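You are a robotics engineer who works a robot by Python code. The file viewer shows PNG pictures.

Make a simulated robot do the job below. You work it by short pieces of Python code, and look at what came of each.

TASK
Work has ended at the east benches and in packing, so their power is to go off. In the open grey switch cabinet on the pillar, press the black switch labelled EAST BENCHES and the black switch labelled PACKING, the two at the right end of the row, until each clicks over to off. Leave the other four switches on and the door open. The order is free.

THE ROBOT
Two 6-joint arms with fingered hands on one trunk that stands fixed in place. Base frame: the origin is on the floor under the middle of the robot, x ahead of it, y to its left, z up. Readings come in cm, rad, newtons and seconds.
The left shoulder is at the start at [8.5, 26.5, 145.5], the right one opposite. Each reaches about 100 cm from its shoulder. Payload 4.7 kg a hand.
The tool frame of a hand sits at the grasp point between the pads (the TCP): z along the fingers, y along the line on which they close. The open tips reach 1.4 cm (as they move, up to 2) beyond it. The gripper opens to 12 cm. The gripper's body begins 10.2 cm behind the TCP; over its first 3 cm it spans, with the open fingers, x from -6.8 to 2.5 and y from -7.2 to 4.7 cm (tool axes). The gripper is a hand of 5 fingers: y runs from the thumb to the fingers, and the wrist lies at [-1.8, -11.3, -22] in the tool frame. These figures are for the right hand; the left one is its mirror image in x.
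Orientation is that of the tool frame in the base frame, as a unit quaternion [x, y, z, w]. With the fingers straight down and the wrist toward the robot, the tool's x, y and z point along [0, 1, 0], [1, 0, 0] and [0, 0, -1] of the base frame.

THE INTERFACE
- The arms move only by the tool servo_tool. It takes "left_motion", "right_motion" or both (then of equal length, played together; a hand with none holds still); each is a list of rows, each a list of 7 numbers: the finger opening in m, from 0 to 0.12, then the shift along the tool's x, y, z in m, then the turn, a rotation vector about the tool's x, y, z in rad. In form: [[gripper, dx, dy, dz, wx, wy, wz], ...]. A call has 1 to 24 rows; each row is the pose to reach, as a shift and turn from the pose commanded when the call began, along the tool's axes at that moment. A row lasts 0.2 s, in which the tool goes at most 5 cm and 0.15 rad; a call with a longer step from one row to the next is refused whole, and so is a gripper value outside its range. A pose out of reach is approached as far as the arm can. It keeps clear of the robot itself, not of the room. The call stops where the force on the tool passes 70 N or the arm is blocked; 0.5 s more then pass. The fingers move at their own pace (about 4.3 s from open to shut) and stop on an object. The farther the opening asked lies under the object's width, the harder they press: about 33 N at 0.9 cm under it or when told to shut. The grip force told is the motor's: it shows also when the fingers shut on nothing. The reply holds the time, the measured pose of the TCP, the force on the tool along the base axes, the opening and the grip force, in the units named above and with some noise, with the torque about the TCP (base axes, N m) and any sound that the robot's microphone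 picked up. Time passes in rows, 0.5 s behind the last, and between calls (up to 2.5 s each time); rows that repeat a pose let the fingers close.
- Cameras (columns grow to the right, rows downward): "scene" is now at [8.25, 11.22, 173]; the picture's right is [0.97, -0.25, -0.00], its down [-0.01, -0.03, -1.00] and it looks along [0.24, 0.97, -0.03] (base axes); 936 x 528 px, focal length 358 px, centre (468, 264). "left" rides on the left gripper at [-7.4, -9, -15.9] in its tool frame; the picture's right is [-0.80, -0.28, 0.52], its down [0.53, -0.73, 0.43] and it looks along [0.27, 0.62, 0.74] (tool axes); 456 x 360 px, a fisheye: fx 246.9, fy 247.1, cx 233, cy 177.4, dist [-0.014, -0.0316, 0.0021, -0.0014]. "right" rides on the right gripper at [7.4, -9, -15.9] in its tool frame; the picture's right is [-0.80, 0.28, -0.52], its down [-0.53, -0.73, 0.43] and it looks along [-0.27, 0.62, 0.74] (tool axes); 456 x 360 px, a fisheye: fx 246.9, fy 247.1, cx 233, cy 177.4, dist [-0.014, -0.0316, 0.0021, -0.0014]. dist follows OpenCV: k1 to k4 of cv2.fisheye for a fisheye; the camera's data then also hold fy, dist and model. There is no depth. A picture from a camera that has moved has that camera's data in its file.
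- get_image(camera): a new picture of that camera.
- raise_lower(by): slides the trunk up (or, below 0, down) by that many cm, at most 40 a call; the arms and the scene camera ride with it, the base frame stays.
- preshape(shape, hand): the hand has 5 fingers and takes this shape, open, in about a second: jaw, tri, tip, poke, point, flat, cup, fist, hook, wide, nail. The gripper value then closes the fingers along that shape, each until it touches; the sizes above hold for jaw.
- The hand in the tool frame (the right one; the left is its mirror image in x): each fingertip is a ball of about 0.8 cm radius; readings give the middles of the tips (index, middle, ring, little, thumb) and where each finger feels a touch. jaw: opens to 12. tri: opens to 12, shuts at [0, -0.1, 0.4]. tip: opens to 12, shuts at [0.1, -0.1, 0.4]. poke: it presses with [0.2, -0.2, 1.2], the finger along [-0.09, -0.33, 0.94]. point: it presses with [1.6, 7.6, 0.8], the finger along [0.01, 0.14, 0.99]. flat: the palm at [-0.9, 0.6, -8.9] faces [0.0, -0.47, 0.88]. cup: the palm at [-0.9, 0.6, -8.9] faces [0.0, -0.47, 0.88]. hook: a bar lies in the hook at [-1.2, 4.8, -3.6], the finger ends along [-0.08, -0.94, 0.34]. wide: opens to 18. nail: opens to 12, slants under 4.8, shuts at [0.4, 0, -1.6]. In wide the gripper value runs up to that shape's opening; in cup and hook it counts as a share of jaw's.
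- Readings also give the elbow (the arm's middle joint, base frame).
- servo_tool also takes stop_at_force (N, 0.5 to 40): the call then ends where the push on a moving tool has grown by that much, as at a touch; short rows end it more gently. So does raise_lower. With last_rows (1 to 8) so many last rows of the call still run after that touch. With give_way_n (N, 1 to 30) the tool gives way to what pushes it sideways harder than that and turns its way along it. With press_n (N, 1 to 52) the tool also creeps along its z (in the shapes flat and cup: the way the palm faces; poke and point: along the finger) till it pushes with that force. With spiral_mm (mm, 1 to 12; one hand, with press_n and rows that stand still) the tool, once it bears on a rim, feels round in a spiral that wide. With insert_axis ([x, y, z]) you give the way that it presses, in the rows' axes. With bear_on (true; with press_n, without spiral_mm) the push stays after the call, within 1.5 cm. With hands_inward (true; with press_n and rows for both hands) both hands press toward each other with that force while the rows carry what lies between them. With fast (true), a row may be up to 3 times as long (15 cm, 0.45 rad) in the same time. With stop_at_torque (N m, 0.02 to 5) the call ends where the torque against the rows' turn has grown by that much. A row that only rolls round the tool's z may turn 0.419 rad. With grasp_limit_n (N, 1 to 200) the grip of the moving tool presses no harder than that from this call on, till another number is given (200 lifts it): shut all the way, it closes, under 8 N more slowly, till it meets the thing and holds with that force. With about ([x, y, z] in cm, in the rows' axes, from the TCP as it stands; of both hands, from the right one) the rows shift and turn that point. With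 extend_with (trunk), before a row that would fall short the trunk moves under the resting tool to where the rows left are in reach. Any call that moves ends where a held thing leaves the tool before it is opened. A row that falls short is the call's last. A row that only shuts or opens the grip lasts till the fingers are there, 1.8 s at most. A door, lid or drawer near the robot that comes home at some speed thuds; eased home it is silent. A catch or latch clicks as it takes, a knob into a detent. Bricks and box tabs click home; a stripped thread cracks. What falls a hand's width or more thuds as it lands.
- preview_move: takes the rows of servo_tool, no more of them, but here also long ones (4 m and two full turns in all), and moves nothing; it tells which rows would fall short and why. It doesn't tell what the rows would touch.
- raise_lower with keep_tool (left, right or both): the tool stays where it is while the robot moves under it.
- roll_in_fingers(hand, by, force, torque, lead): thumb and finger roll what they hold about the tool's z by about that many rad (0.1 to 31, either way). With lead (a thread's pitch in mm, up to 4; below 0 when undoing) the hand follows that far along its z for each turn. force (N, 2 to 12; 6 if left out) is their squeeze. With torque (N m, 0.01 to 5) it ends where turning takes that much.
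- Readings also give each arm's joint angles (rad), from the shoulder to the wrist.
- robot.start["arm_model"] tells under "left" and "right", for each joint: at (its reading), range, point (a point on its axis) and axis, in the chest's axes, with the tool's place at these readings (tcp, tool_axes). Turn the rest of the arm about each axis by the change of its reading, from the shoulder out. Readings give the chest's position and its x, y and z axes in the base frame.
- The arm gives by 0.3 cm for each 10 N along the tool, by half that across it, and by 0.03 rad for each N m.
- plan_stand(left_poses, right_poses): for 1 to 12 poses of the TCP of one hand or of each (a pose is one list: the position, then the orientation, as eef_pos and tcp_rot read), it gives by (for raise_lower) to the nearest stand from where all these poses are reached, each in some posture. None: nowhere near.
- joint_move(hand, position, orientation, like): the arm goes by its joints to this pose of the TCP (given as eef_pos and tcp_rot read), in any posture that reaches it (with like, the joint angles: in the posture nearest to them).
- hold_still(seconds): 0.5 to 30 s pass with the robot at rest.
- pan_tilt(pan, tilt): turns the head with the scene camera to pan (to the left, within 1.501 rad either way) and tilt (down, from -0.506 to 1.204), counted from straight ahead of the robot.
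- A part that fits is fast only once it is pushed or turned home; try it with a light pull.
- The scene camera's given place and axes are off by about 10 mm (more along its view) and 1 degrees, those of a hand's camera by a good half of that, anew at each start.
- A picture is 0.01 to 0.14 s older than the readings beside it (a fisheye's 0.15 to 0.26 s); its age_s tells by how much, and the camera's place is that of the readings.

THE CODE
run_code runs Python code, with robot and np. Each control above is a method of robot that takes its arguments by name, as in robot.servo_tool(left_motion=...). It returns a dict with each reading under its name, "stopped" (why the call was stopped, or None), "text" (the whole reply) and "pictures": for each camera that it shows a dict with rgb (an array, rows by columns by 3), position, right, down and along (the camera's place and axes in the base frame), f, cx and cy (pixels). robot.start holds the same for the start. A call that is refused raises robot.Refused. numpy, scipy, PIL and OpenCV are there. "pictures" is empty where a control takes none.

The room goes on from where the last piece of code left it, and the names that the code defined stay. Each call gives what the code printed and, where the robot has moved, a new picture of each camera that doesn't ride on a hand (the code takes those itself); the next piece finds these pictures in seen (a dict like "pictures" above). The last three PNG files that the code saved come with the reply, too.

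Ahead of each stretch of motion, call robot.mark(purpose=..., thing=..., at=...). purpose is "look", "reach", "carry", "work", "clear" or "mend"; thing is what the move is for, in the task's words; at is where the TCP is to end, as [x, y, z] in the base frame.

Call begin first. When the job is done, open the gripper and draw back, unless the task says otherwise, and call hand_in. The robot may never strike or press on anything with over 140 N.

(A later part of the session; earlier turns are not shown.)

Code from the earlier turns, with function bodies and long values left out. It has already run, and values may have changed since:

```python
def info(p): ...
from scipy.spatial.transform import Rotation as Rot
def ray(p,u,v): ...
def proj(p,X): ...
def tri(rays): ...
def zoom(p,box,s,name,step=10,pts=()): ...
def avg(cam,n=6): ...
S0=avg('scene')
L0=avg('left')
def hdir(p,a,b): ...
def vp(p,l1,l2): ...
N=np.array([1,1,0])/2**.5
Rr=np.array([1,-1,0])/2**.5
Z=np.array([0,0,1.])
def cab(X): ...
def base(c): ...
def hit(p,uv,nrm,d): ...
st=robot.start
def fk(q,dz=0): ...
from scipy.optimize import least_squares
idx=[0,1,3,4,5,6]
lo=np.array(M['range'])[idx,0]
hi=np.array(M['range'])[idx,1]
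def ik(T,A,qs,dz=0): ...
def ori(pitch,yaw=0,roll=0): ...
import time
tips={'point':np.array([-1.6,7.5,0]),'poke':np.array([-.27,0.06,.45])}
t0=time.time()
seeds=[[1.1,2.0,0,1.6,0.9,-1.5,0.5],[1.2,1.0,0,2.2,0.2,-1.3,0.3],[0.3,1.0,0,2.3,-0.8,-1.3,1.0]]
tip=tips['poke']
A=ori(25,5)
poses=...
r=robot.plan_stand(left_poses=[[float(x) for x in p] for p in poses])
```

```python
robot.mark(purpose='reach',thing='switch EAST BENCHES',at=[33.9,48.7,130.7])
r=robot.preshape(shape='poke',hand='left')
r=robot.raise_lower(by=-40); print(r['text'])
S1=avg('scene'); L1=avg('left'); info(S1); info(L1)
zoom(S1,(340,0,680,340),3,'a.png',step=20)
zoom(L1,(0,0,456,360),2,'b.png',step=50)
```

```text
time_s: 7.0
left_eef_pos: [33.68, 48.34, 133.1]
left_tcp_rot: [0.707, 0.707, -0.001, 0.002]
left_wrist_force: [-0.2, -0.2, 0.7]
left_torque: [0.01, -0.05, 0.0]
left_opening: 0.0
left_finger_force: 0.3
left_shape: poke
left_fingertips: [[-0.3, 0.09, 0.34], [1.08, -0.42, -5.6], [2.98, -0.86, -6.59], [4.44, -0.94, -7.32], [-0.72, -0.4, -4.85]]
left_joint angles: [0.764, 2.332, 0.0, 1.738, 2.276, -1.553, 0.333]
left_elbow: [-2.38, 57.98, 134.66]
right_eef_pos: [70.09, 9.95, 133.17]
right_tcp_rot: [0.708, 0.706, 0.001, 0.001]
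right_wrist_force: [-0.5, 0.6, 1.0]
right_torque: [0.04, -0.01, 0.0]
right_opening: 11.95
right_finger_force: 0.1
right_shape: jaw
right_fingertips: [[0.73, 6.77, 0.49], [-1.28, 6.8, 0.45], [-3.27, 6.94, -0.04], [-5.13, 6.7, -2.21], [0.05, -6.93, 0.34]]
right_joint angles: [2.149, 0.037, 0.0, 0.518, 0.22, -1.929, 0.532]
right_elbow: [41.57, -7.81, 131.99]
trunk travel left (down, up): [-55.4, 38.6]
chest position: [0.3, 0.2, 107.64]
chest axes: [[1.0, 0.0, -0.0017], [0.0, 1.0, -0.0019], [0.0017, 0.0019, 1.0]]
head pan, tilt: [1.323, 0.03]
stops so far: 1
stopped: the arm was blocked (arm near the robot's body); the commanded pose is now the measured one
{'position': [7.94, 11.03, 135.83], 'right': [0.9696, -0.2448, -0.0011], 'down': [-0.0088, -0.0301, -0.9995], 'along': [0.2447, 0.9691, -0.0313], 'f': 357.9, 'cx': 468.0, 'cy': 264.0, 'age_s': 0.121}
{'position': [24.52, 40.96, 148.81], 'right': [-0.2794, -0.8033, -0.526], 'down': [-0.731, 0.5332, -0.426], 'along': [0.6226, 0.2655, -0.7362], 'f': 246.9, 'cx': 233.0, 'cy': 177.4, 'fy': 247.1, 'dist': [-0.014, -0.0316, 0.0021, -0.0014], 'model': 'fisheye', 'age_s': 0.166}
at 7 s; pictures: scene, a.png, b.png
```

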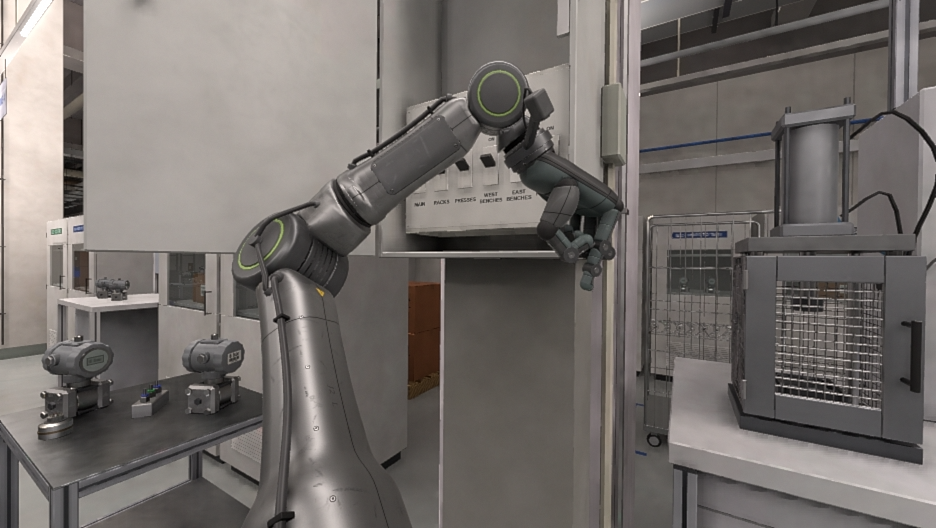

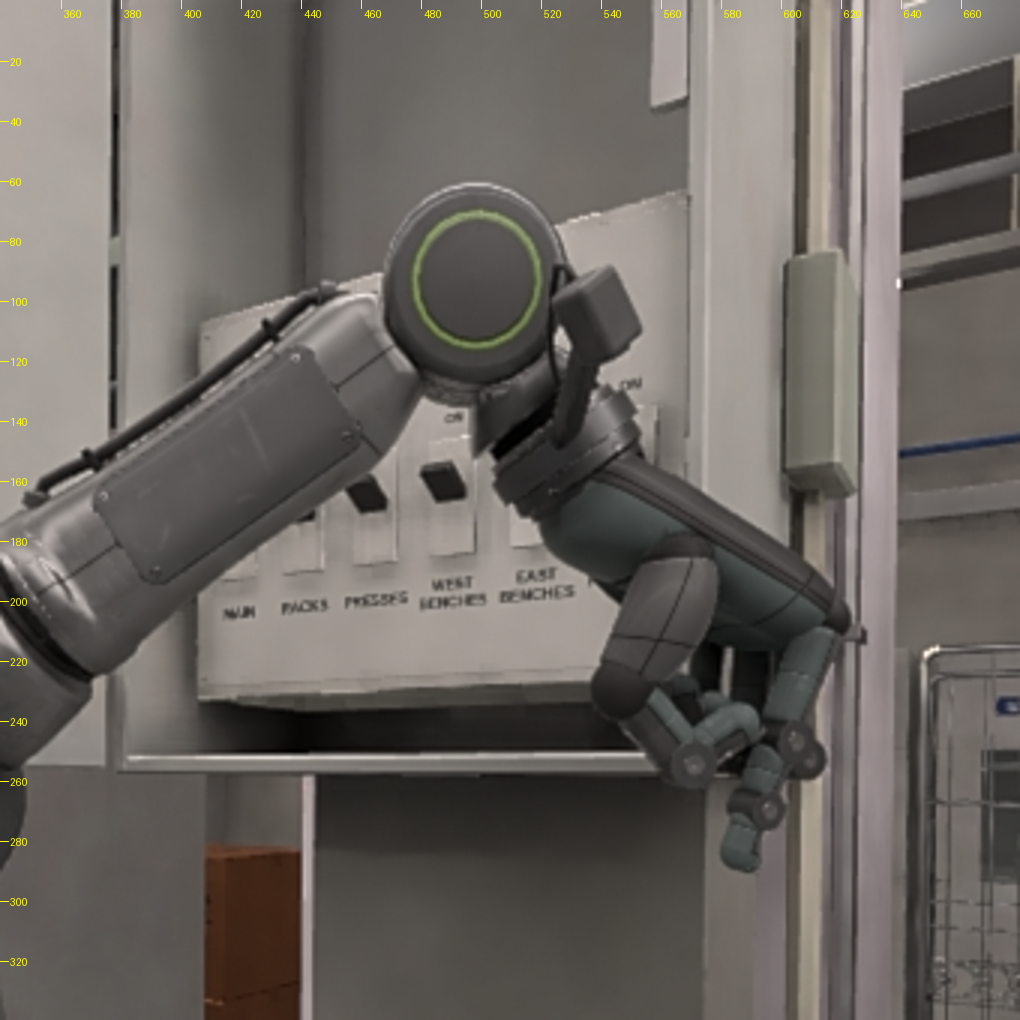

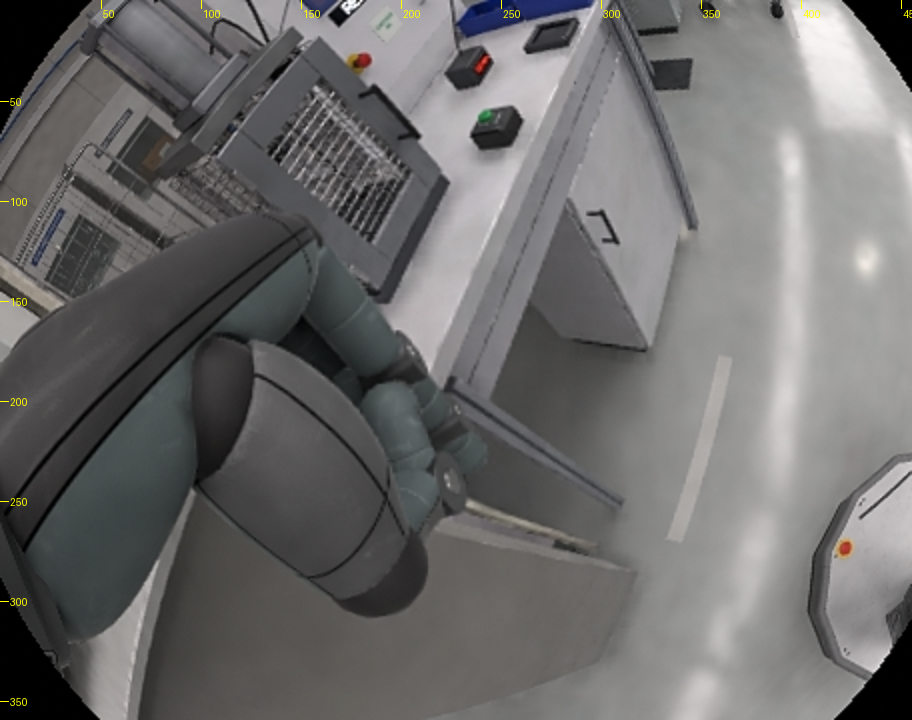

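```python
cur=r
zoom(S1,(400,110,570,240),7,'a.png')
zoom(S0,(400,295,570,425),7,'b.png')
def cen(p,u,v,w,h,dark=True):
    g=p['rgb'].astype(float).mean(2); x0,x1,y0,y1=int(round(u-w)),int(round(u+w))+1,int(round(v-h)),int(round(v+h))+1
    s=g[y0:y1,x0:x1]; bg=np.percentile(s,75); wt=np.clip(bg-s-8,0,None)
    yy,xx=np.mgrid[y0:y1,x0:x1]; return np.array([(wt*xx).sum(),(wt*yy).sum()])/wt.sum()
Q={'ON_W':((488.4,321),(491,138.8),(5,3)),'MAIN':((417,365.5),(419.3,203.5),(7,4)),'RACKS':((439.5,369.5),(441,201.3),(9,4)),'PRESSES':((462.7,374),(465,199.6),(12,5)),'WESTB':((488,379),(490.3,197.3),(12,7)),'EASTB':((515.8,384.5),(518.3,194.3),(13,7)),'levW':((484.5,345.5),(487.2,160),(10,8))}
obs={}
for k,(a,b,wh) in Q.items():
    a=cen(S0,*a,*wh);b=cen(S1,*b,*wh);obs[k]=(a,b)
    X,e=tri([ray(S0,*a),ray(S1,*b)]); print(k,a.round(1),b.round(1),cab(X).round(2),np.round(e,2))
X,e=tri([ray(S0,546.8,327.3),ray(S1,549.8,127.3)]);print('ON_P',cab(X),e)
X,e=tri([ray(S0,380.5,421.5),ray(S1,382,253)]);print('front left',cab(X),e)
def pose(r): return np.array(r['left_eef_pos']),Rot.from_quat(r['left_tcp_rot']).as_matrix()
T,A=pose(cur); ft=T+A@np.array(cur['left_fingertips'][0]); print(proj(S1,ft),proj(L1,ft))
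zoom(S1,(520,200,640,300),8,'c.png',pts=[proj(S1,T+A@np.array(f)) for f in cur['left_fingertips']])
```

```text
ON_W [488.5 321.1] [492.2 138.8] [-35.69  78.72 158.9 ] [0.25 0.25]
MAIN [416.7 365. ] [419.1 203.9] [-54.06  78.1  147.02] [0.23 0.23]
RACKS [438.7 369.1] [440.8 201.7] [-47.98  78.19 147.06] [0.17 0.17]
PRESSES [462.4 373.9] [464.5 199.5] [-41.82  78.15 147.07] [0.13 0.13]
WESTB [487.6 379.2] [490.1 197.6] [-35.75  78.18 146.99] [0.13 0.13]
EASTB [515.7 385.2] [519.1 194.5] [-29.39  77.92 147.03] [0.16 0.16]
levW [485.1 345.4] [487.6 160.6] [-35.79  77.16 154.2 ] [0.13 0.13]
ON_P [-23.48819944  78.48088595 158.95032859] [0.06774266933477953, 0.0677426693347865]
front left [-58.37505935  70.67260964 135.80854604] [0.1787974405026954, 0.17879744050269605]
[603.34043698 278.60824761] [235.13842995 225.6358848 ]
at 7 s; pictures: a.png, b.png, c.png
```

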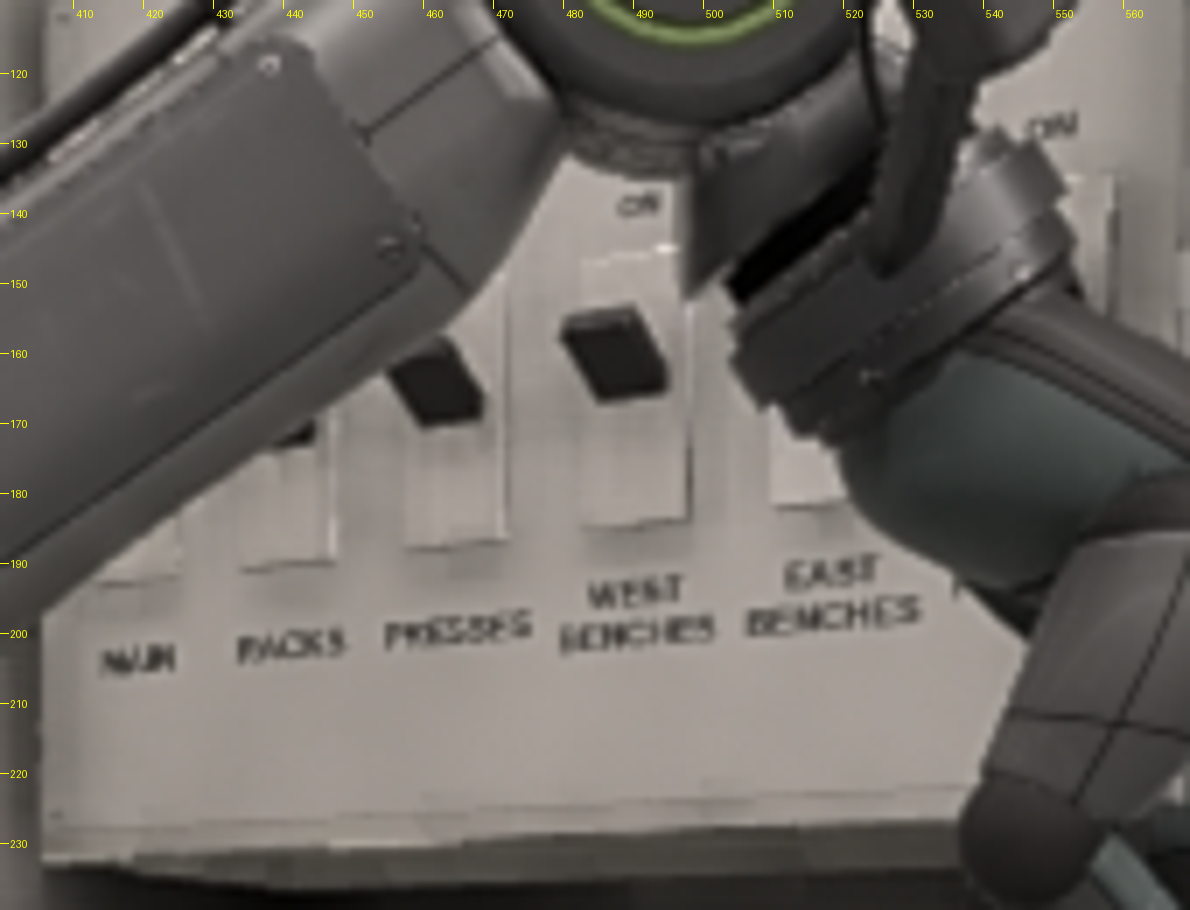

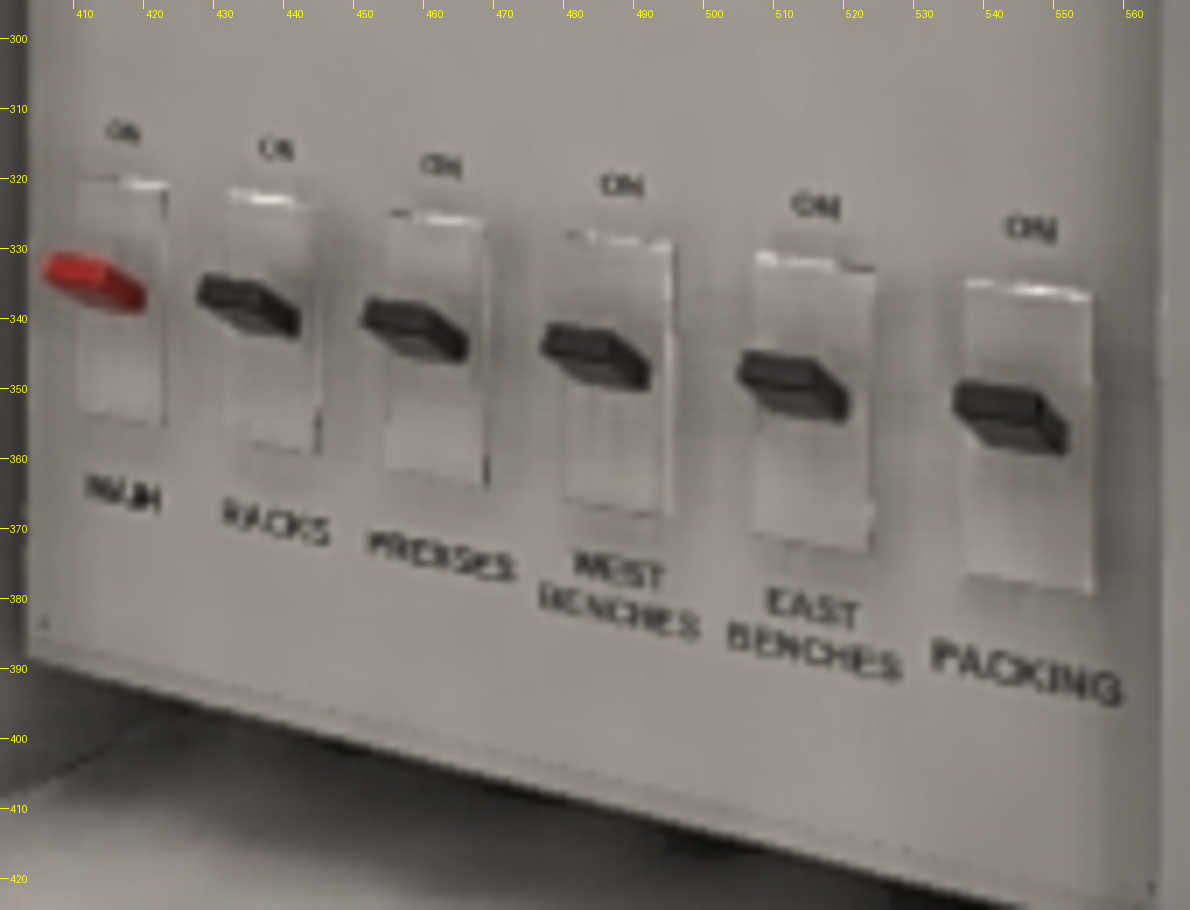

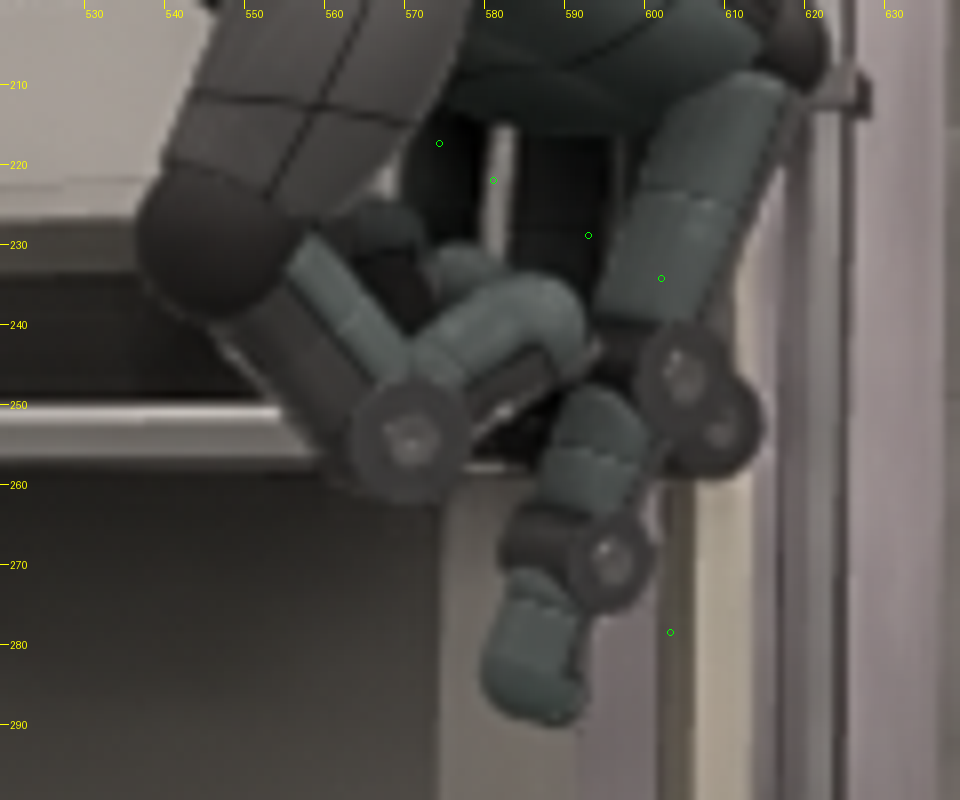

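```python
T0,A0=pose(st); T1,A1=pose(cur)
F0=[T0+A0@np.array(f) for f in st['left_fingertips']]; F1=[T1+A1@np.array(f) for f in cur['left_fingertips']]
zoom(L1,(170,160,270,270),9,'a.png',pts=[proj(L1,f) for f in F1])
zoom(L0,(150,130,300,340),5,'b.png',pts=[proj(L0,f) for f in F0])
zoom(S0,(510,220,680,310),7,'c.png',pts=[proj(S0,f) for f in F0])
print([proj(L0,f).round(1) for f in F0],[proj(L1,f).round(1) for f in F1],[proj(S0,f).round(1) for f in F0])
```

```text
[array([219.6, 165.9]), array([204.4, 177.4]), array([185.8, 184.7]), array([158.3, 187. ]), array([260.5, 311.1])] [array([235.1, 225.6]), array([170.8, 216.1]), array([140.8, 230.5]), array([119.2, 237.5]), array([199.3, 206.1])] [array([652. , 274.3]), array([640.5, 274.5]), array([630.8, 269.6]), array([620.6, 253.3]), array([546., 275.])]
at 7 s; pictures: a.png, b.png, c.png
```

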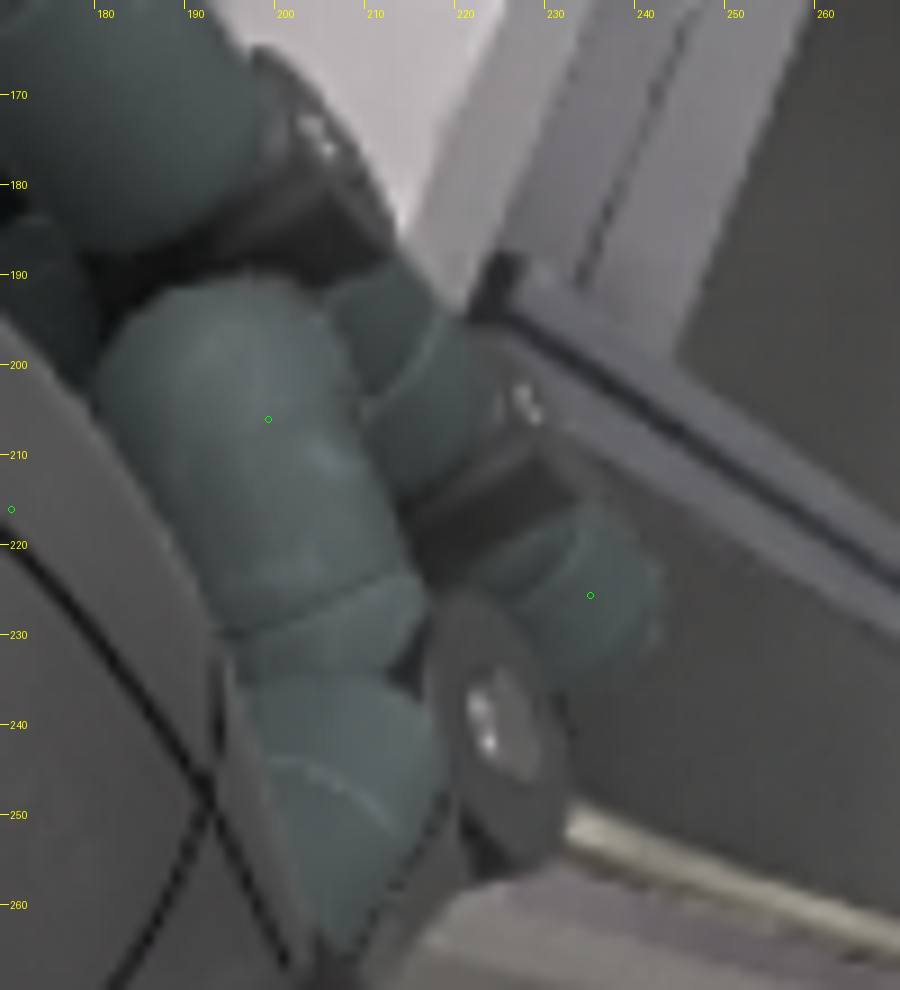

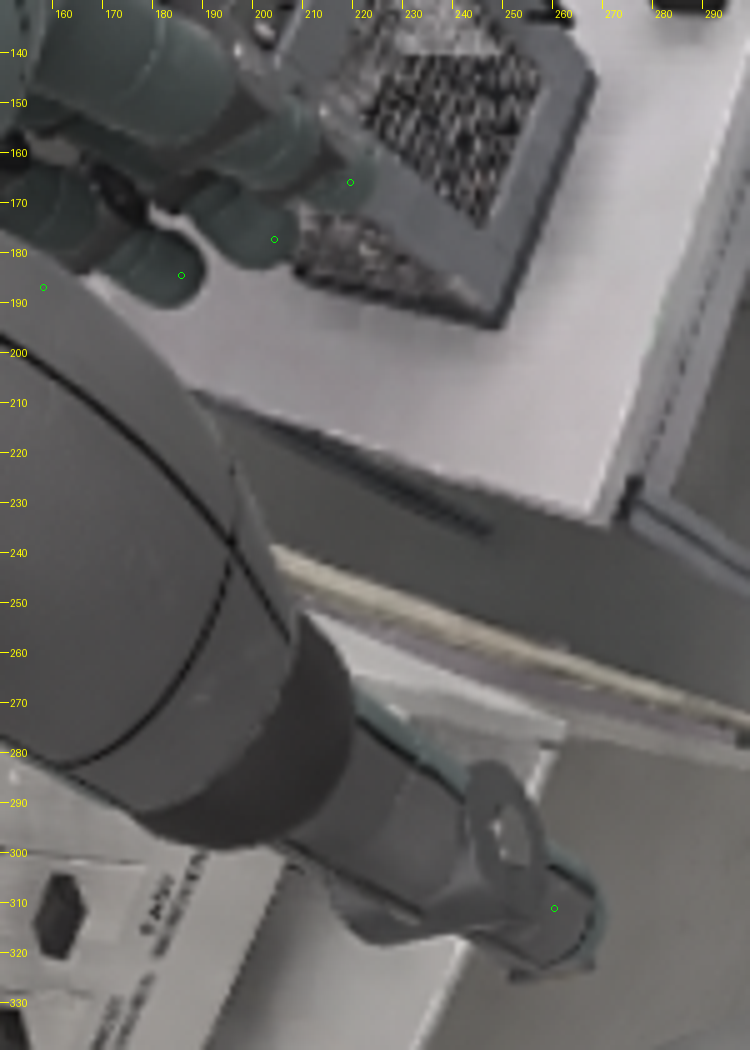

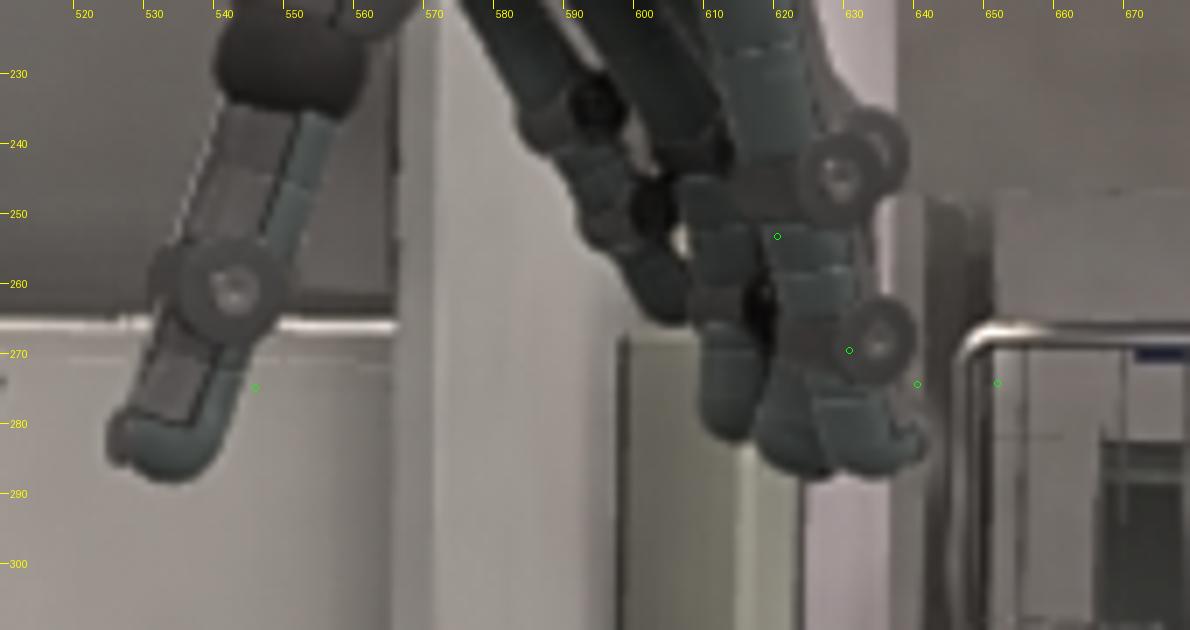

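```python
def corr(p,x):
    B=np.column_stack([p['right'],p['down'],p['along']]); B2=B@Rot.from_rotvec(x[3:6]).as_matrix()
    q=dict(p); q['position']=np.array(p['position'])+B@x[:3]; q['right'],q['down'],q['along']=B2.T; return q
known=[(S0,F0[4],(533.5,281.5)),(S0,F0[0],(633.5,281)),(S0,F0[1],(624,281.5)),(S0,F0[2],(615,276.5)),(S0,F0[3],(605.5,260)),(S1,F1[0],(586,284)),(S1,F1[4],(586.5,240.5)),
(L1,F1[0],(233,226.5)),(L1,F1[4],(195,204.5)),(L0,F0[0],(216.5,164)),(L0,F0[1],(201,175)),(L0,F0[2],(182.5,183)),(L0,F0[4],(258,311.5))]
feat={k:[(S0,a),(S1,b)] for k,(a,b) in obs.items() if k not in('ON_W',)}
feat['ON_W']=[(S0,(488.4,321)),(S1,(490.8,138.8)),(L0,(125,333.5))]
feat['ON_E']=[(S0,(516,324)),(L0,(135,306))]
feat['ON_P']=[(S0,(546.8,327.3)),(S1,(549.8,127.6))]
feat['EAST']=[(S0,(515.7,381.3)),(S1,(518.2,191.3)),(L0,(181,310.5))]
feat['WEST']=[(S0,(488,376)),(S1,(490.3,194)),(L0,(171,334.5))]
feat['V']=[(S0,(507.8,275.8)),(L0,(82.5,306.5))]
feat['Wtip']=[(S0,(482.3,343.5)),(S1,(485.2,155.2))]
feat['WtipTR']=[(S0,(487.3,341.8)),(S1,(490.3,153))]
feat['WtipTL']=[(S0,(478,340.6)),(S1,(480.5,154.2))]
feat['WbaseBR']=[(S0,(492,350.3)),(S1,(494.5,165.8))]
feat['WbaseBL']=[(S0,(482.5,349)),(S1,(485,167))]
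feat['WplBR']=[(S0,(495,368)),(S1,(497.5,183.7))]
feat['WplBL']=[(S0,(480,366)),(S1,(482.5,185.2))]
def ba(known,feat,show=True):
    keys=list(feat); X0=np.concatenate([tri([ray(p,*uv) for p,uv in feat[k]])[0] for k in keys])
    def C(p,x): return corr(p,x[6:12] if p.get('model')=='fisheye' else x[:6])
    def f(x):
        rs=[x[:3]/[.7,.7,1.3],x[3:6]/np.radians(.9),x[6:9]/[.4,.4,.7],x[9:12]/np.radians(.5)]
        cache={}
        def c(p):
            if id(p) not in cache: cache[id(p)]=C(p,x)
            return cache[id(p)]
        for p,X,uv in known: rs.append((proj(c(p),X)-uv)/(1.5 if p.get('model') else 1.0))
        for i,k in enumerate(keys):
            for p,uv in feat[k]: rs.append((proj(c(p),x[12+3*i:15+3*i])-uv)/.6)
        return np.concatenate(rs)
    s=least_squares(f,np.r_[np.zeros(12),X0]); x=s.x
    cov=np.linalg.inv(s.jac.T@s.jac); Bc=np.array([Rr,N,Z])
    pts={k:x[12+3*i:15+3*i] for i,k in enumerate(keys)}
    if show:
        print('scene',x[:3].round(2),np.degrees(x[3:6]).round(2),'left',x[6:9].round(2),np.degrees(x[9:12]).round(2),'rms',np.sqrt(np.mean(s.fun**2)).round(2),'max',abs(s.fun).max().round(2))
        for i,k in enumerate(keys): print(k,cab(pts[k]).round(2),np.sqrt(np.diag(Bc@cov[12+3*i:15+3*i,12+3*i:15+3*i]@Bc.T)).round(2))
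    return x[:6],x[6:12],pts
xs,xl,pts=ba(known,feat)
CP=np.array(cur['chest position']); CA=np.array(cur['chest axes']).T
qc=np.array(cur['left_joint angles']); off=T1-fk(qc)[0]; print('fk off',off)
tip=np.array(cur['left_fingertips'][0])
for pitch,yaw in ((28,5),(32,5),(32,12),(36,5)):
    print(pitch,yaw)
    A=ori(pitch,yaw)
    for c in ([-27.5,69,157],[-27.5,77,157],[-27.5,77,152],[-21.4,77,157],[-21.4,77,152],[-22,64,154]):
        q,e=ik(base(c)-A@tip-off,A,[1.1,2.1,0,1.5,1,-1.3,.5])
        print('  ',c,q.round(2),round(e,2))
```

```text
scene [ 0.91  0.1  -1.99] [ 1.01  0.35 -0.45] left [0.07 0.29 0.48] [ 0.44  0.47 -0.11] rms 0.43 max 1.74
MAIN [-51.97  77.38 148.4 ] [0.31 0.51 0.29]
RACKS [-45.88  77.44 148.44] [0.28 0.49 0.27]
PRESSES [-39.72  77.37 148.43] [0.24 0.46 0.25]
WESTB [-33.64  77.37 148.35] [0.21 0.44 0.23]
EASTB [-27.28  77.09 148.38] [0.19 0.43 0.21]
levW [-33.62  76.09 155.55] [0.21 0.45 0.23]
ON_W [-33.65  77.49 160.3 ] [0.19 0.37 0.23]
ON_E [-27.56  77.49 160.25] [0.21 0.42 0.25]
ON_P [-21.3   77.26 160.28] [0.18 0.45 0.2 ]
EAST [-27.5   77.32 149.06] [0.16 0.33 0.22]
WEST [-33.58  77.32 149.06] [0.18 0.35 0.23]
V [-29.47  77.73 169.62] [0.28 0.52 0.22]
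Wtip [-33.46  74.69 156.25] [0.2  0.45 0.22]
WtipTR [-32.53  75.03 156.63] [0.2  0.45 0.22]
WtipTL [-34.58  74.88 156.65] [0.21 0.45 0.22]
WbaseBR [-32.47  76.91 154.55] [0.21 0.45 0.23]
WbaseBL [-34.58  76.81 154.55] [0.22 0.45 0.23]
WplBR [-31.93  77.23 150.97] [0.21 0.44 0.23]
WplBL [-35.19  76.93 150.94] [0.22 0.45 0.24]
fk off [ 0.42123109  0.40661488 -0.11572534]
28 5
   [-27.5, 69, 157] [ 1.08  2.29  0.    1.73  1.05 -1.41  0.72] 0.0
   [-27.5, 77, 157] [ 0.97  2.21  0.    1.6   0.96 -1.28  0.69] 0.0
   [-27.5, 77, 152] [ 1.27  1.92  0.    1.72  0.73 -1.6   0.52] 1.9
   [-21.4, 77, 157] [ 0.73  2.37  0.    1.64  1.03 -1.17  0.94] 0.0
   [-21.4, 77, 152] [ 0.99  2.1   0.    1.82  0.83 -1.45  0.84] 0.0
   [-22, 64, 154] [ 1.03  2.41  0.    1.94  1.13 -1.46  0.96] 0.0
32 5
   [-27.5, 69, 157] [ 0.99  2.37  0.    1.66  1.16 -1.38  0.72] 0.0
   [-27.5, 77, 157] [ 0.86  2.3   0.    1.53  1.1  -1.24  0.7 ] 0.0
   [-27.5, 77, 152] [ 1.28  1.92  0.    1.7   0.77 -1.63  0.5 ] 0.69
   [-21.4, 77, 157] [ 0.67  2.43  0.    1.57  1.16 -1.14  0.91] 0.0
   [-21.4, 77, 152] [ 0.87  2.23  0.    1.75  0.97 -1.36  0.9 ] 0.0
   [-22, 64, 154] [ 0.98  2.47  0.    1.87  1.22 -1.42  0.94] 0.0
32 12
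   [-27.5, 69, 157] [ 0.9   2.43  0.    1.69  1.11 -1.41  0.83] 0.0
   [-27.5, 77, 157] [ 0.76  2.36  0.    1.55  1.04 -1.27  0.83] 0.0
   [-27.5, 77, 152] [ 1.07  2.07  0.    1.74  0.78 -1.57  0.7 ] 0.0
   [-21.4, 77, 157] [ 0.57  2.5   0.    1.57  1.11 -1.2   1.02] 0.0
   [-21.4, 77, 152] [ 0.72  2.34  0.    1.76  0.96 -1.37  1.04] 0.0
   [-22, 64, 154] [ 0.88  2.55  0.    1.88  1.19 -1.46  1.04] 0.0
36 5
   [-27.5, 69, 157] [ 0.92  2.43  0.    1.59  1.27 -1.35  0.7 ] 0.0
   [-27.5, 77, 157] [ 0.77  2.37  0.    1.45  1.22 -1.21  0.68] 0.0
   [-27.5, 77, 152] [ 1.1   2.09  0.    1.65  0.95 -1.51  0.61] 0.0
   [-21.4, 77, 157] [ 0.61  2.48  0.    1.49  1.28 -1.13  0.86] 0.0
   [-21.4, 77, 152] [ 0.78  2.31  0.    1.68  1.09 -1.31  0.9 ] 0.0
   [-22, 64, 154] [ 0.92  2.52  0.    1.81  1.32 -1.4   0.92] 0.0
at 7 s; pictures: none, as the robot has not moved
```

```python
def rows_from(T,A,path,g=0.0):
    return [[g]+[float(v) for v in A.T@(t-T)/100]+[float(v) for v in Rot.from_matrix(A.T@a).as_rotvec()] for t,a in path]
def ease(n): s=np.arange(1,n+1)/n; return s*s*(3-2*s)
AP=ori(30,7); Tg=base([-27.5,70.5,158.8])-AP@tip
qg,e=ik(Tg-off,AP,[1.1,2.1,0,1.5,1,-1.3,.5]); print(qg,e)
path=[]
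box=np.array([[x,y,z] for x in(-2.8,6.9) for y in (-6.6,4.9) for z in (-15.4,-2)])
for s in ease(18):
    t,a,_=fk(qc+(qg-qc)*s); a=Rot.from_matrix(a).as_matrix(); path.append((t+off,a))
    b=np.array([cab(t+off+a@c) for c in box]); print(cab(t+off).round(1),b.min(0).round(1),b.max(0).round(1))
path[-1]=(Tg,AP)
rows=rows_from(T1,A1,path)
print(robot.preview_move(left_motion=rows)['text'])
```

```text
[ 0.90894531  2.40134309  0.          1.61482107  1.13439448 -1.30105537
  0.75491315] 8.476542638276885e-11
[-10.4  58.2 133.2] [-20.   51.4 135.1] [ -5.   66.5 148.7]
[-10.6  58.9 133.6] [-20.3  51.6 135.3] [ -5.3  67.1 149.3]
[-11.   59.8 134.3] [-20.8  51.9 135.7] [ -5.7  67.9 150.2]
[-11.5  61.1 135.2] [-21.4  52.2 136.2] [ -6.4  68.9 151.4]
[-12.3  62.5 136.4] [-22.2  52.7 137. ] [ -7.2  69.9 152.9]
[-13.2  64.  137.9] [-23.1  53.1 137.9] [ -8.3  71.  154.6]
[-14.3  65.5 139.7] [-24.   53.6 139.1] [ -9.7  71.9 156.5]
[-15.6  66.9 141.7] [-25.1  54.  140.5] [-11.2  72.6 158.5]
[-17.   68.1 143.9] [-26.1  54.3 142.1] [-12.9  73.1 160.5]
[-18.6  69.1 146.2] [-27.2  54.5 143.9] [-14.7  73.3 162.4]
[-20.2  69.8 148.6] [-28.3  54.6 145.7] [-16.6  73.2 164.3]
[-21.8  70.3 150.9] [-29.4  54.6 147.5] [-18.3  72.9 165.9]
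[-23.4  70.5 153.1] [-30.6  54.6 149.3] [-19.8  72.4 167.4]
[-24.8  70.5 155. ] [-31.7  54.1 150.9] [-21.1  72.1 168.6]
[-26.   70.5 156.6] [-32.8  53.6 152.2] [-22.   71.8 169.6]
[-27.   70.3 157.8] [-33.8  53.2 153.3] [-22.5  71.5 170.3]
[-27.5  70.2 158.6] [-34.5  52.9 153.9] [-22.8  71.3 170.7]
[-27.8  70.1 158.9] [-34.7  52.8 154.2] [-22.9  71.2 170.8]
every row is in reach
left fingertips at the last pose, as now bent (base frame): [[30.5, 69.3, 158.8], [26.0, 65.9, 161.3], [23.9, 66.2, 161.4], [22.3, 66.5, 161.7], [27.8, 65.2, 161.0]]
at 7 s; pictures: scene
```

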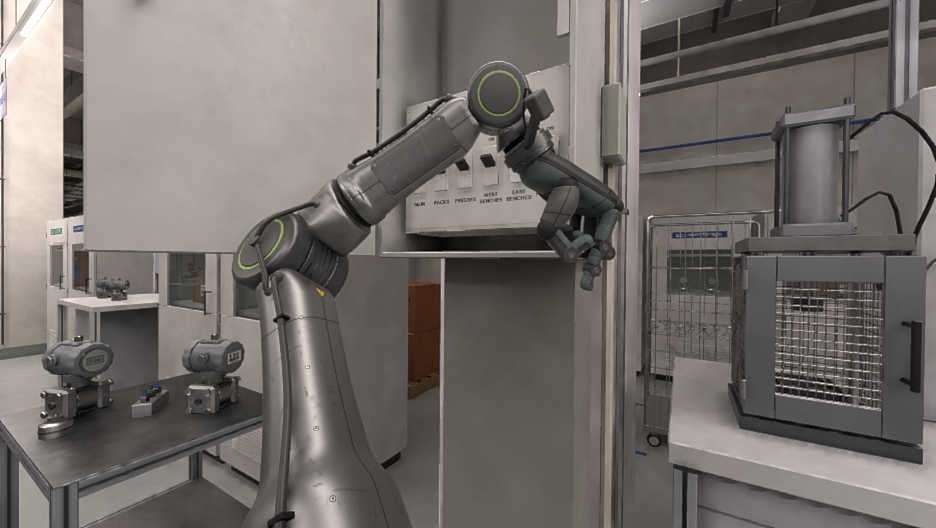

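```python
S0c=corr(S0,xs);S1c=corr(S1,xs)
X,e=tri([ray(S0c,380.5,421.5),ray(S1c,382,253)]);nf=cab(X)[1];print('front left',cab(X))
print('right wall',cab(hit(S0c,(565,483),N,nf)),cab(hit(S0c,(571,485),N,nf)))
rv=Rot.from_matrix(A1.T@AP).as_rotvec(); path=[];q=qc
for s in ease(18):
    t=T1+(Tg-T1)*s; a=A1@Rot.from_rotvec(rv*s).as_matrix(); path.append((t,a))
    q,e=ik(t-off,a,q)
    b=np.array([cab(t+a@c) for c in box]); print(cab(t).round(1),b.min(0).round(1),b.max(0).round(1),q.round(2),round(e,2))
rows=rows_from(T1,A1,path)
print(robot.preview_move(left_motion=rows)['text'])
```

```text
front left [-56.46568135  70.29640118 137.00826148]
right wall [-15.76528391  70.29640118 136.59806095] [-14.79744832  70.29640118 136.58788175]
[-10.5  58.1 133.3] [-20.2  51.3 135.3] [ -5.1  66.4 148.8] [ 0.77  2.33  0.    1.73  2.27 -1.56  0.34] 0.0
[-11.   58.4 134. ] [-20.7  51.2 135.7] [ -5.6  66.6 149.6] [ 0.78  2.34  0.    1.73  2.25 -1.56  0.35] 0.0
[-11.7  58.9 135. ] [-21.6  51.  136.4] [ -6.4  67.  150.9] [ 0.8   2.34  0.    1.72  2.21 -1.56  0.36] 0.0
[-12.6  59.5 136.4] [-22.7  50.7 137.4] [ -7.4  67.4 152.6] [ 0.83  2.35  0.    1.71  2.16 -1.56  0.37] 0.0
[-13.6  60.3 138. ] [-23.9  50.4 138.5] [ -8.6  67.8 154.5] [ 0.85  2.36  0.    1.69  2.1  -1.55  0.38] 0.0
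[-14.9  61.1 139.8] [-25.2  50.2 139.7] [-10.   68.2 156.5] [ 0.88  2.37  0.    1.68  2.03 -1.54  0.4 ] 0.0
[-16.2  62.1 141.8] [-26.5  50.1 141.1] [-11.6  68.6 158.6] [ 0.9   2.38  0.    1.67  1.95 -1.52  0.42] 0.0
[-17.6  63.1 143.9] [-27.7  50.  142.6] [-13.2  68.9 160.6] [ 0.92  2.39  0.    1.66  1.87 -1.5   0.44] 0.0
[-19.1  64.1 146. ] [-28.8  50.1 144.1] [-14.9  69.2 162.5] [ 0.93  2.4   0.    1.66  1.78 -1.47  0.47] 0.0
[-20.5  65.1 148.1] [-29.7  50.3 145.7] [-16.6  69.4 164.3] [ 0.94  2.41  0.    1.65  1.68 -1.45  0.51] 0.0
[-21.9  66.1 150.2] [-30.5  50.7 147.2] [-18.2  69.6 165.8] [ 0.94  2.41  0.    1.65  1.59 -1.42  0.54] 0.0
[-23.2  67.  152.2] [-31.1  51.2 148.7] [-19.8  69.7 167.2] [ 0.95  2.41  0.    1.64  1.49 -1.39  0.58] 0.0
[-24.5  67.8 154. ] [-31.9  51.8 150.2] [-21.   69.8 168.3] [ 0.94  2.41  0.    1.64  1.4  -1.37  0.62] 0.0
[-25.6  68.6 155.6] [-32.6  52.2 151.4] [-21.9  70.  169.2] [ 0.94  2.41  0.    1.63  1.31 -1.35  0.66] 0.0
[-26.5  69.2 157. ] [-33.2  52.4 152.6] [-22.6  70.5 169.9] [ 0.93  2.4   0.    1.63  1.24 -1.33  0.7 ] 0.0
[-27.2  69.7 158. ] [-34.   52.6 153.4] [-22.8  70.9 170.4] [ 0.92  2.4   0.    1.62  1.18 -1.31  0.73] 0.0
[-27.6  70.  158.7] [-34.5  52.7 154. ] [-22.9  71.1 170.7] [ 0.91  2.4   0.    1.62  1.15 -1.3   0.75] 0.0
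[-27.8  70.1 158.9] [-34.7  52.8 154.2] [-22.9  71.2 170.8] [ 0.91  2.4   0.    1.61  1.13 -1.3   0.75] 0.0
every row is in reach
left fingertips at the last pose, as now bent (base frame): [[30.5, 69.3, 158.8], [26.0, 65.9, 161.3], [23.9, 66.2, 161.4], [22.3, 66.5, 161.7], [27.8, 65.2, 161.0]]
at 7 s; pictures: scene
```

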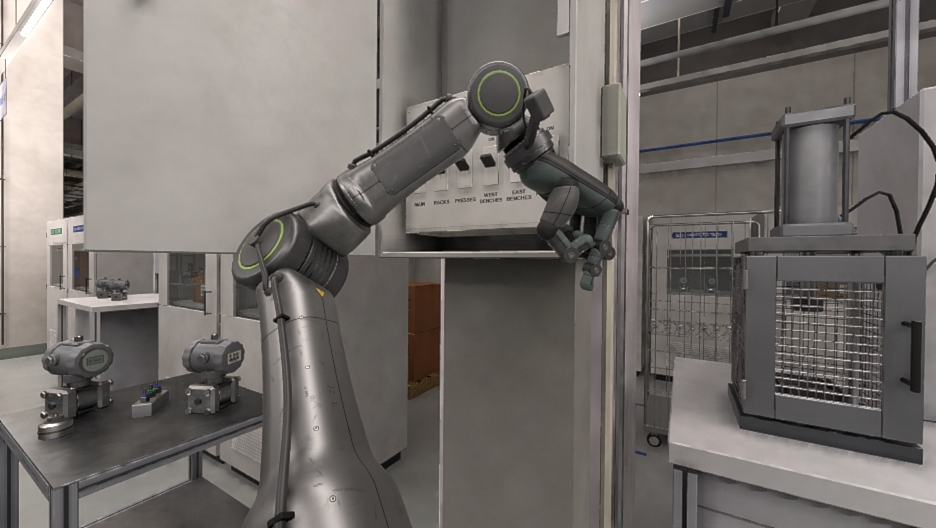

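```python
path=[(T1+(Tg-T1)*s-N*2.5*4*s*(1-s),A1@Rot.from_rotvec(rv*s).as_matrix()) for s in ease(18)]
rows=rows_from(T1,A1,path)
pv=robot.preview_move(left_motion=rows)['text']; print(pv)
assert pv.startswith('every row')
robot.mark(purpose='reach',thing='switch EAST BENCHES',at=[float(v) for v in Tg])
cur=robot.servo_tool(left_motion=rows); print(cur['text'])
S2=avg('scene'); L2=avg('left'); T2,A2=pose(cur); F2=[T2+A2@np.array(f) for f in cur['left_fingertips']]
print(cab(F2[0]))
chk=[F2[0],pts['ON_E'],pts['ON_P'],pts['EAST'],base([-27.5,74.8,156.3]),base([-21.4,74.8,156.3])]
zoom(S2,(420,80,600,220),6,'a.png',pts=[proj(corr(S2,xs),X) for X in chk])
zoom(L2,(160,140,360,340),6,'b.png',pts=[proj(corr(L2,xl),X) for X in chk])
```

```text
every row is in reach
left fingertips at the last pose, as now bent (base frame): [[30.5, 69.3, 158.8], [26.0, 65.9, 161.3], [23.9, 66.2, 161.4], [22.3, 66.5, 161.7], [27.8, 65.2, 161.0]]
time_s: 12.1
left_eef_pos: [29.96, 69.1, 158.95]
left_tcp_rot: [0.285, 0.818, 0.472, 0.165]
left_wrist_force: [-0.6, 0.4, -0.3]
left_torque: [0.0, 0.01, 0.01]
left_opening: 0.0
left_finger_force: 0.1
left_shape: poke
left_fingertips: [[-0.3, 0.09, 0.34], [1.08, -0.42, -5.6], [2.98, -0.86, -6.59], [4.44, -0.94, -7.32], [-0.72, -0.4, -4.85]]
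left_joint angles: [0.911, 2.405, 0.0, 1.616, 1.14, -1.295, 0.754]
left_elbow: [-6.34, 57.01, 134.74]
right_eef_pos: [70.36, 9.96, 132.96]
right_tcp_rot: [0.707, 0.707, -0.001, 0.001]
right_wrist_force: [0.7, -0.3, -0.2]
right_torque: [0.0, 0.03, 0.02]
right_opening: 11.95
right_finger_force: 0.1
right_shape: jaw
right_fingertips: [[0.73, 6.77, 0.49], [-1.28, 6.8, 0.45], [-3.27, 6.94, -0.04], [-5.13, 6.7, -2.21], [0.05, -6.93, 0.34]]
right_joint angles: [2.147, 0.037, 0.0, 0.52, 0.22, -1.93, 0.532]
right_elbow: [41.67, -7.48, 132.0]
left joints allow a turn about the tool's z of: [1.396, -0.524]
trunk travel left (down, up): [-55.4, 38.6]
chest position: [0.3, 0.21, 107.66]
chest axes: [[1.0, 0.0, -0.0026], [0.0, 1.0, -0.0026], [0.0026, 0.0026, 1.0]]
head pan, tilt: [1.323, 0.03]
stops so far: 1
[-27.41677045  70.41745537 158.85814906]
at 12 s; pictures: scene, a.png, b.png
```

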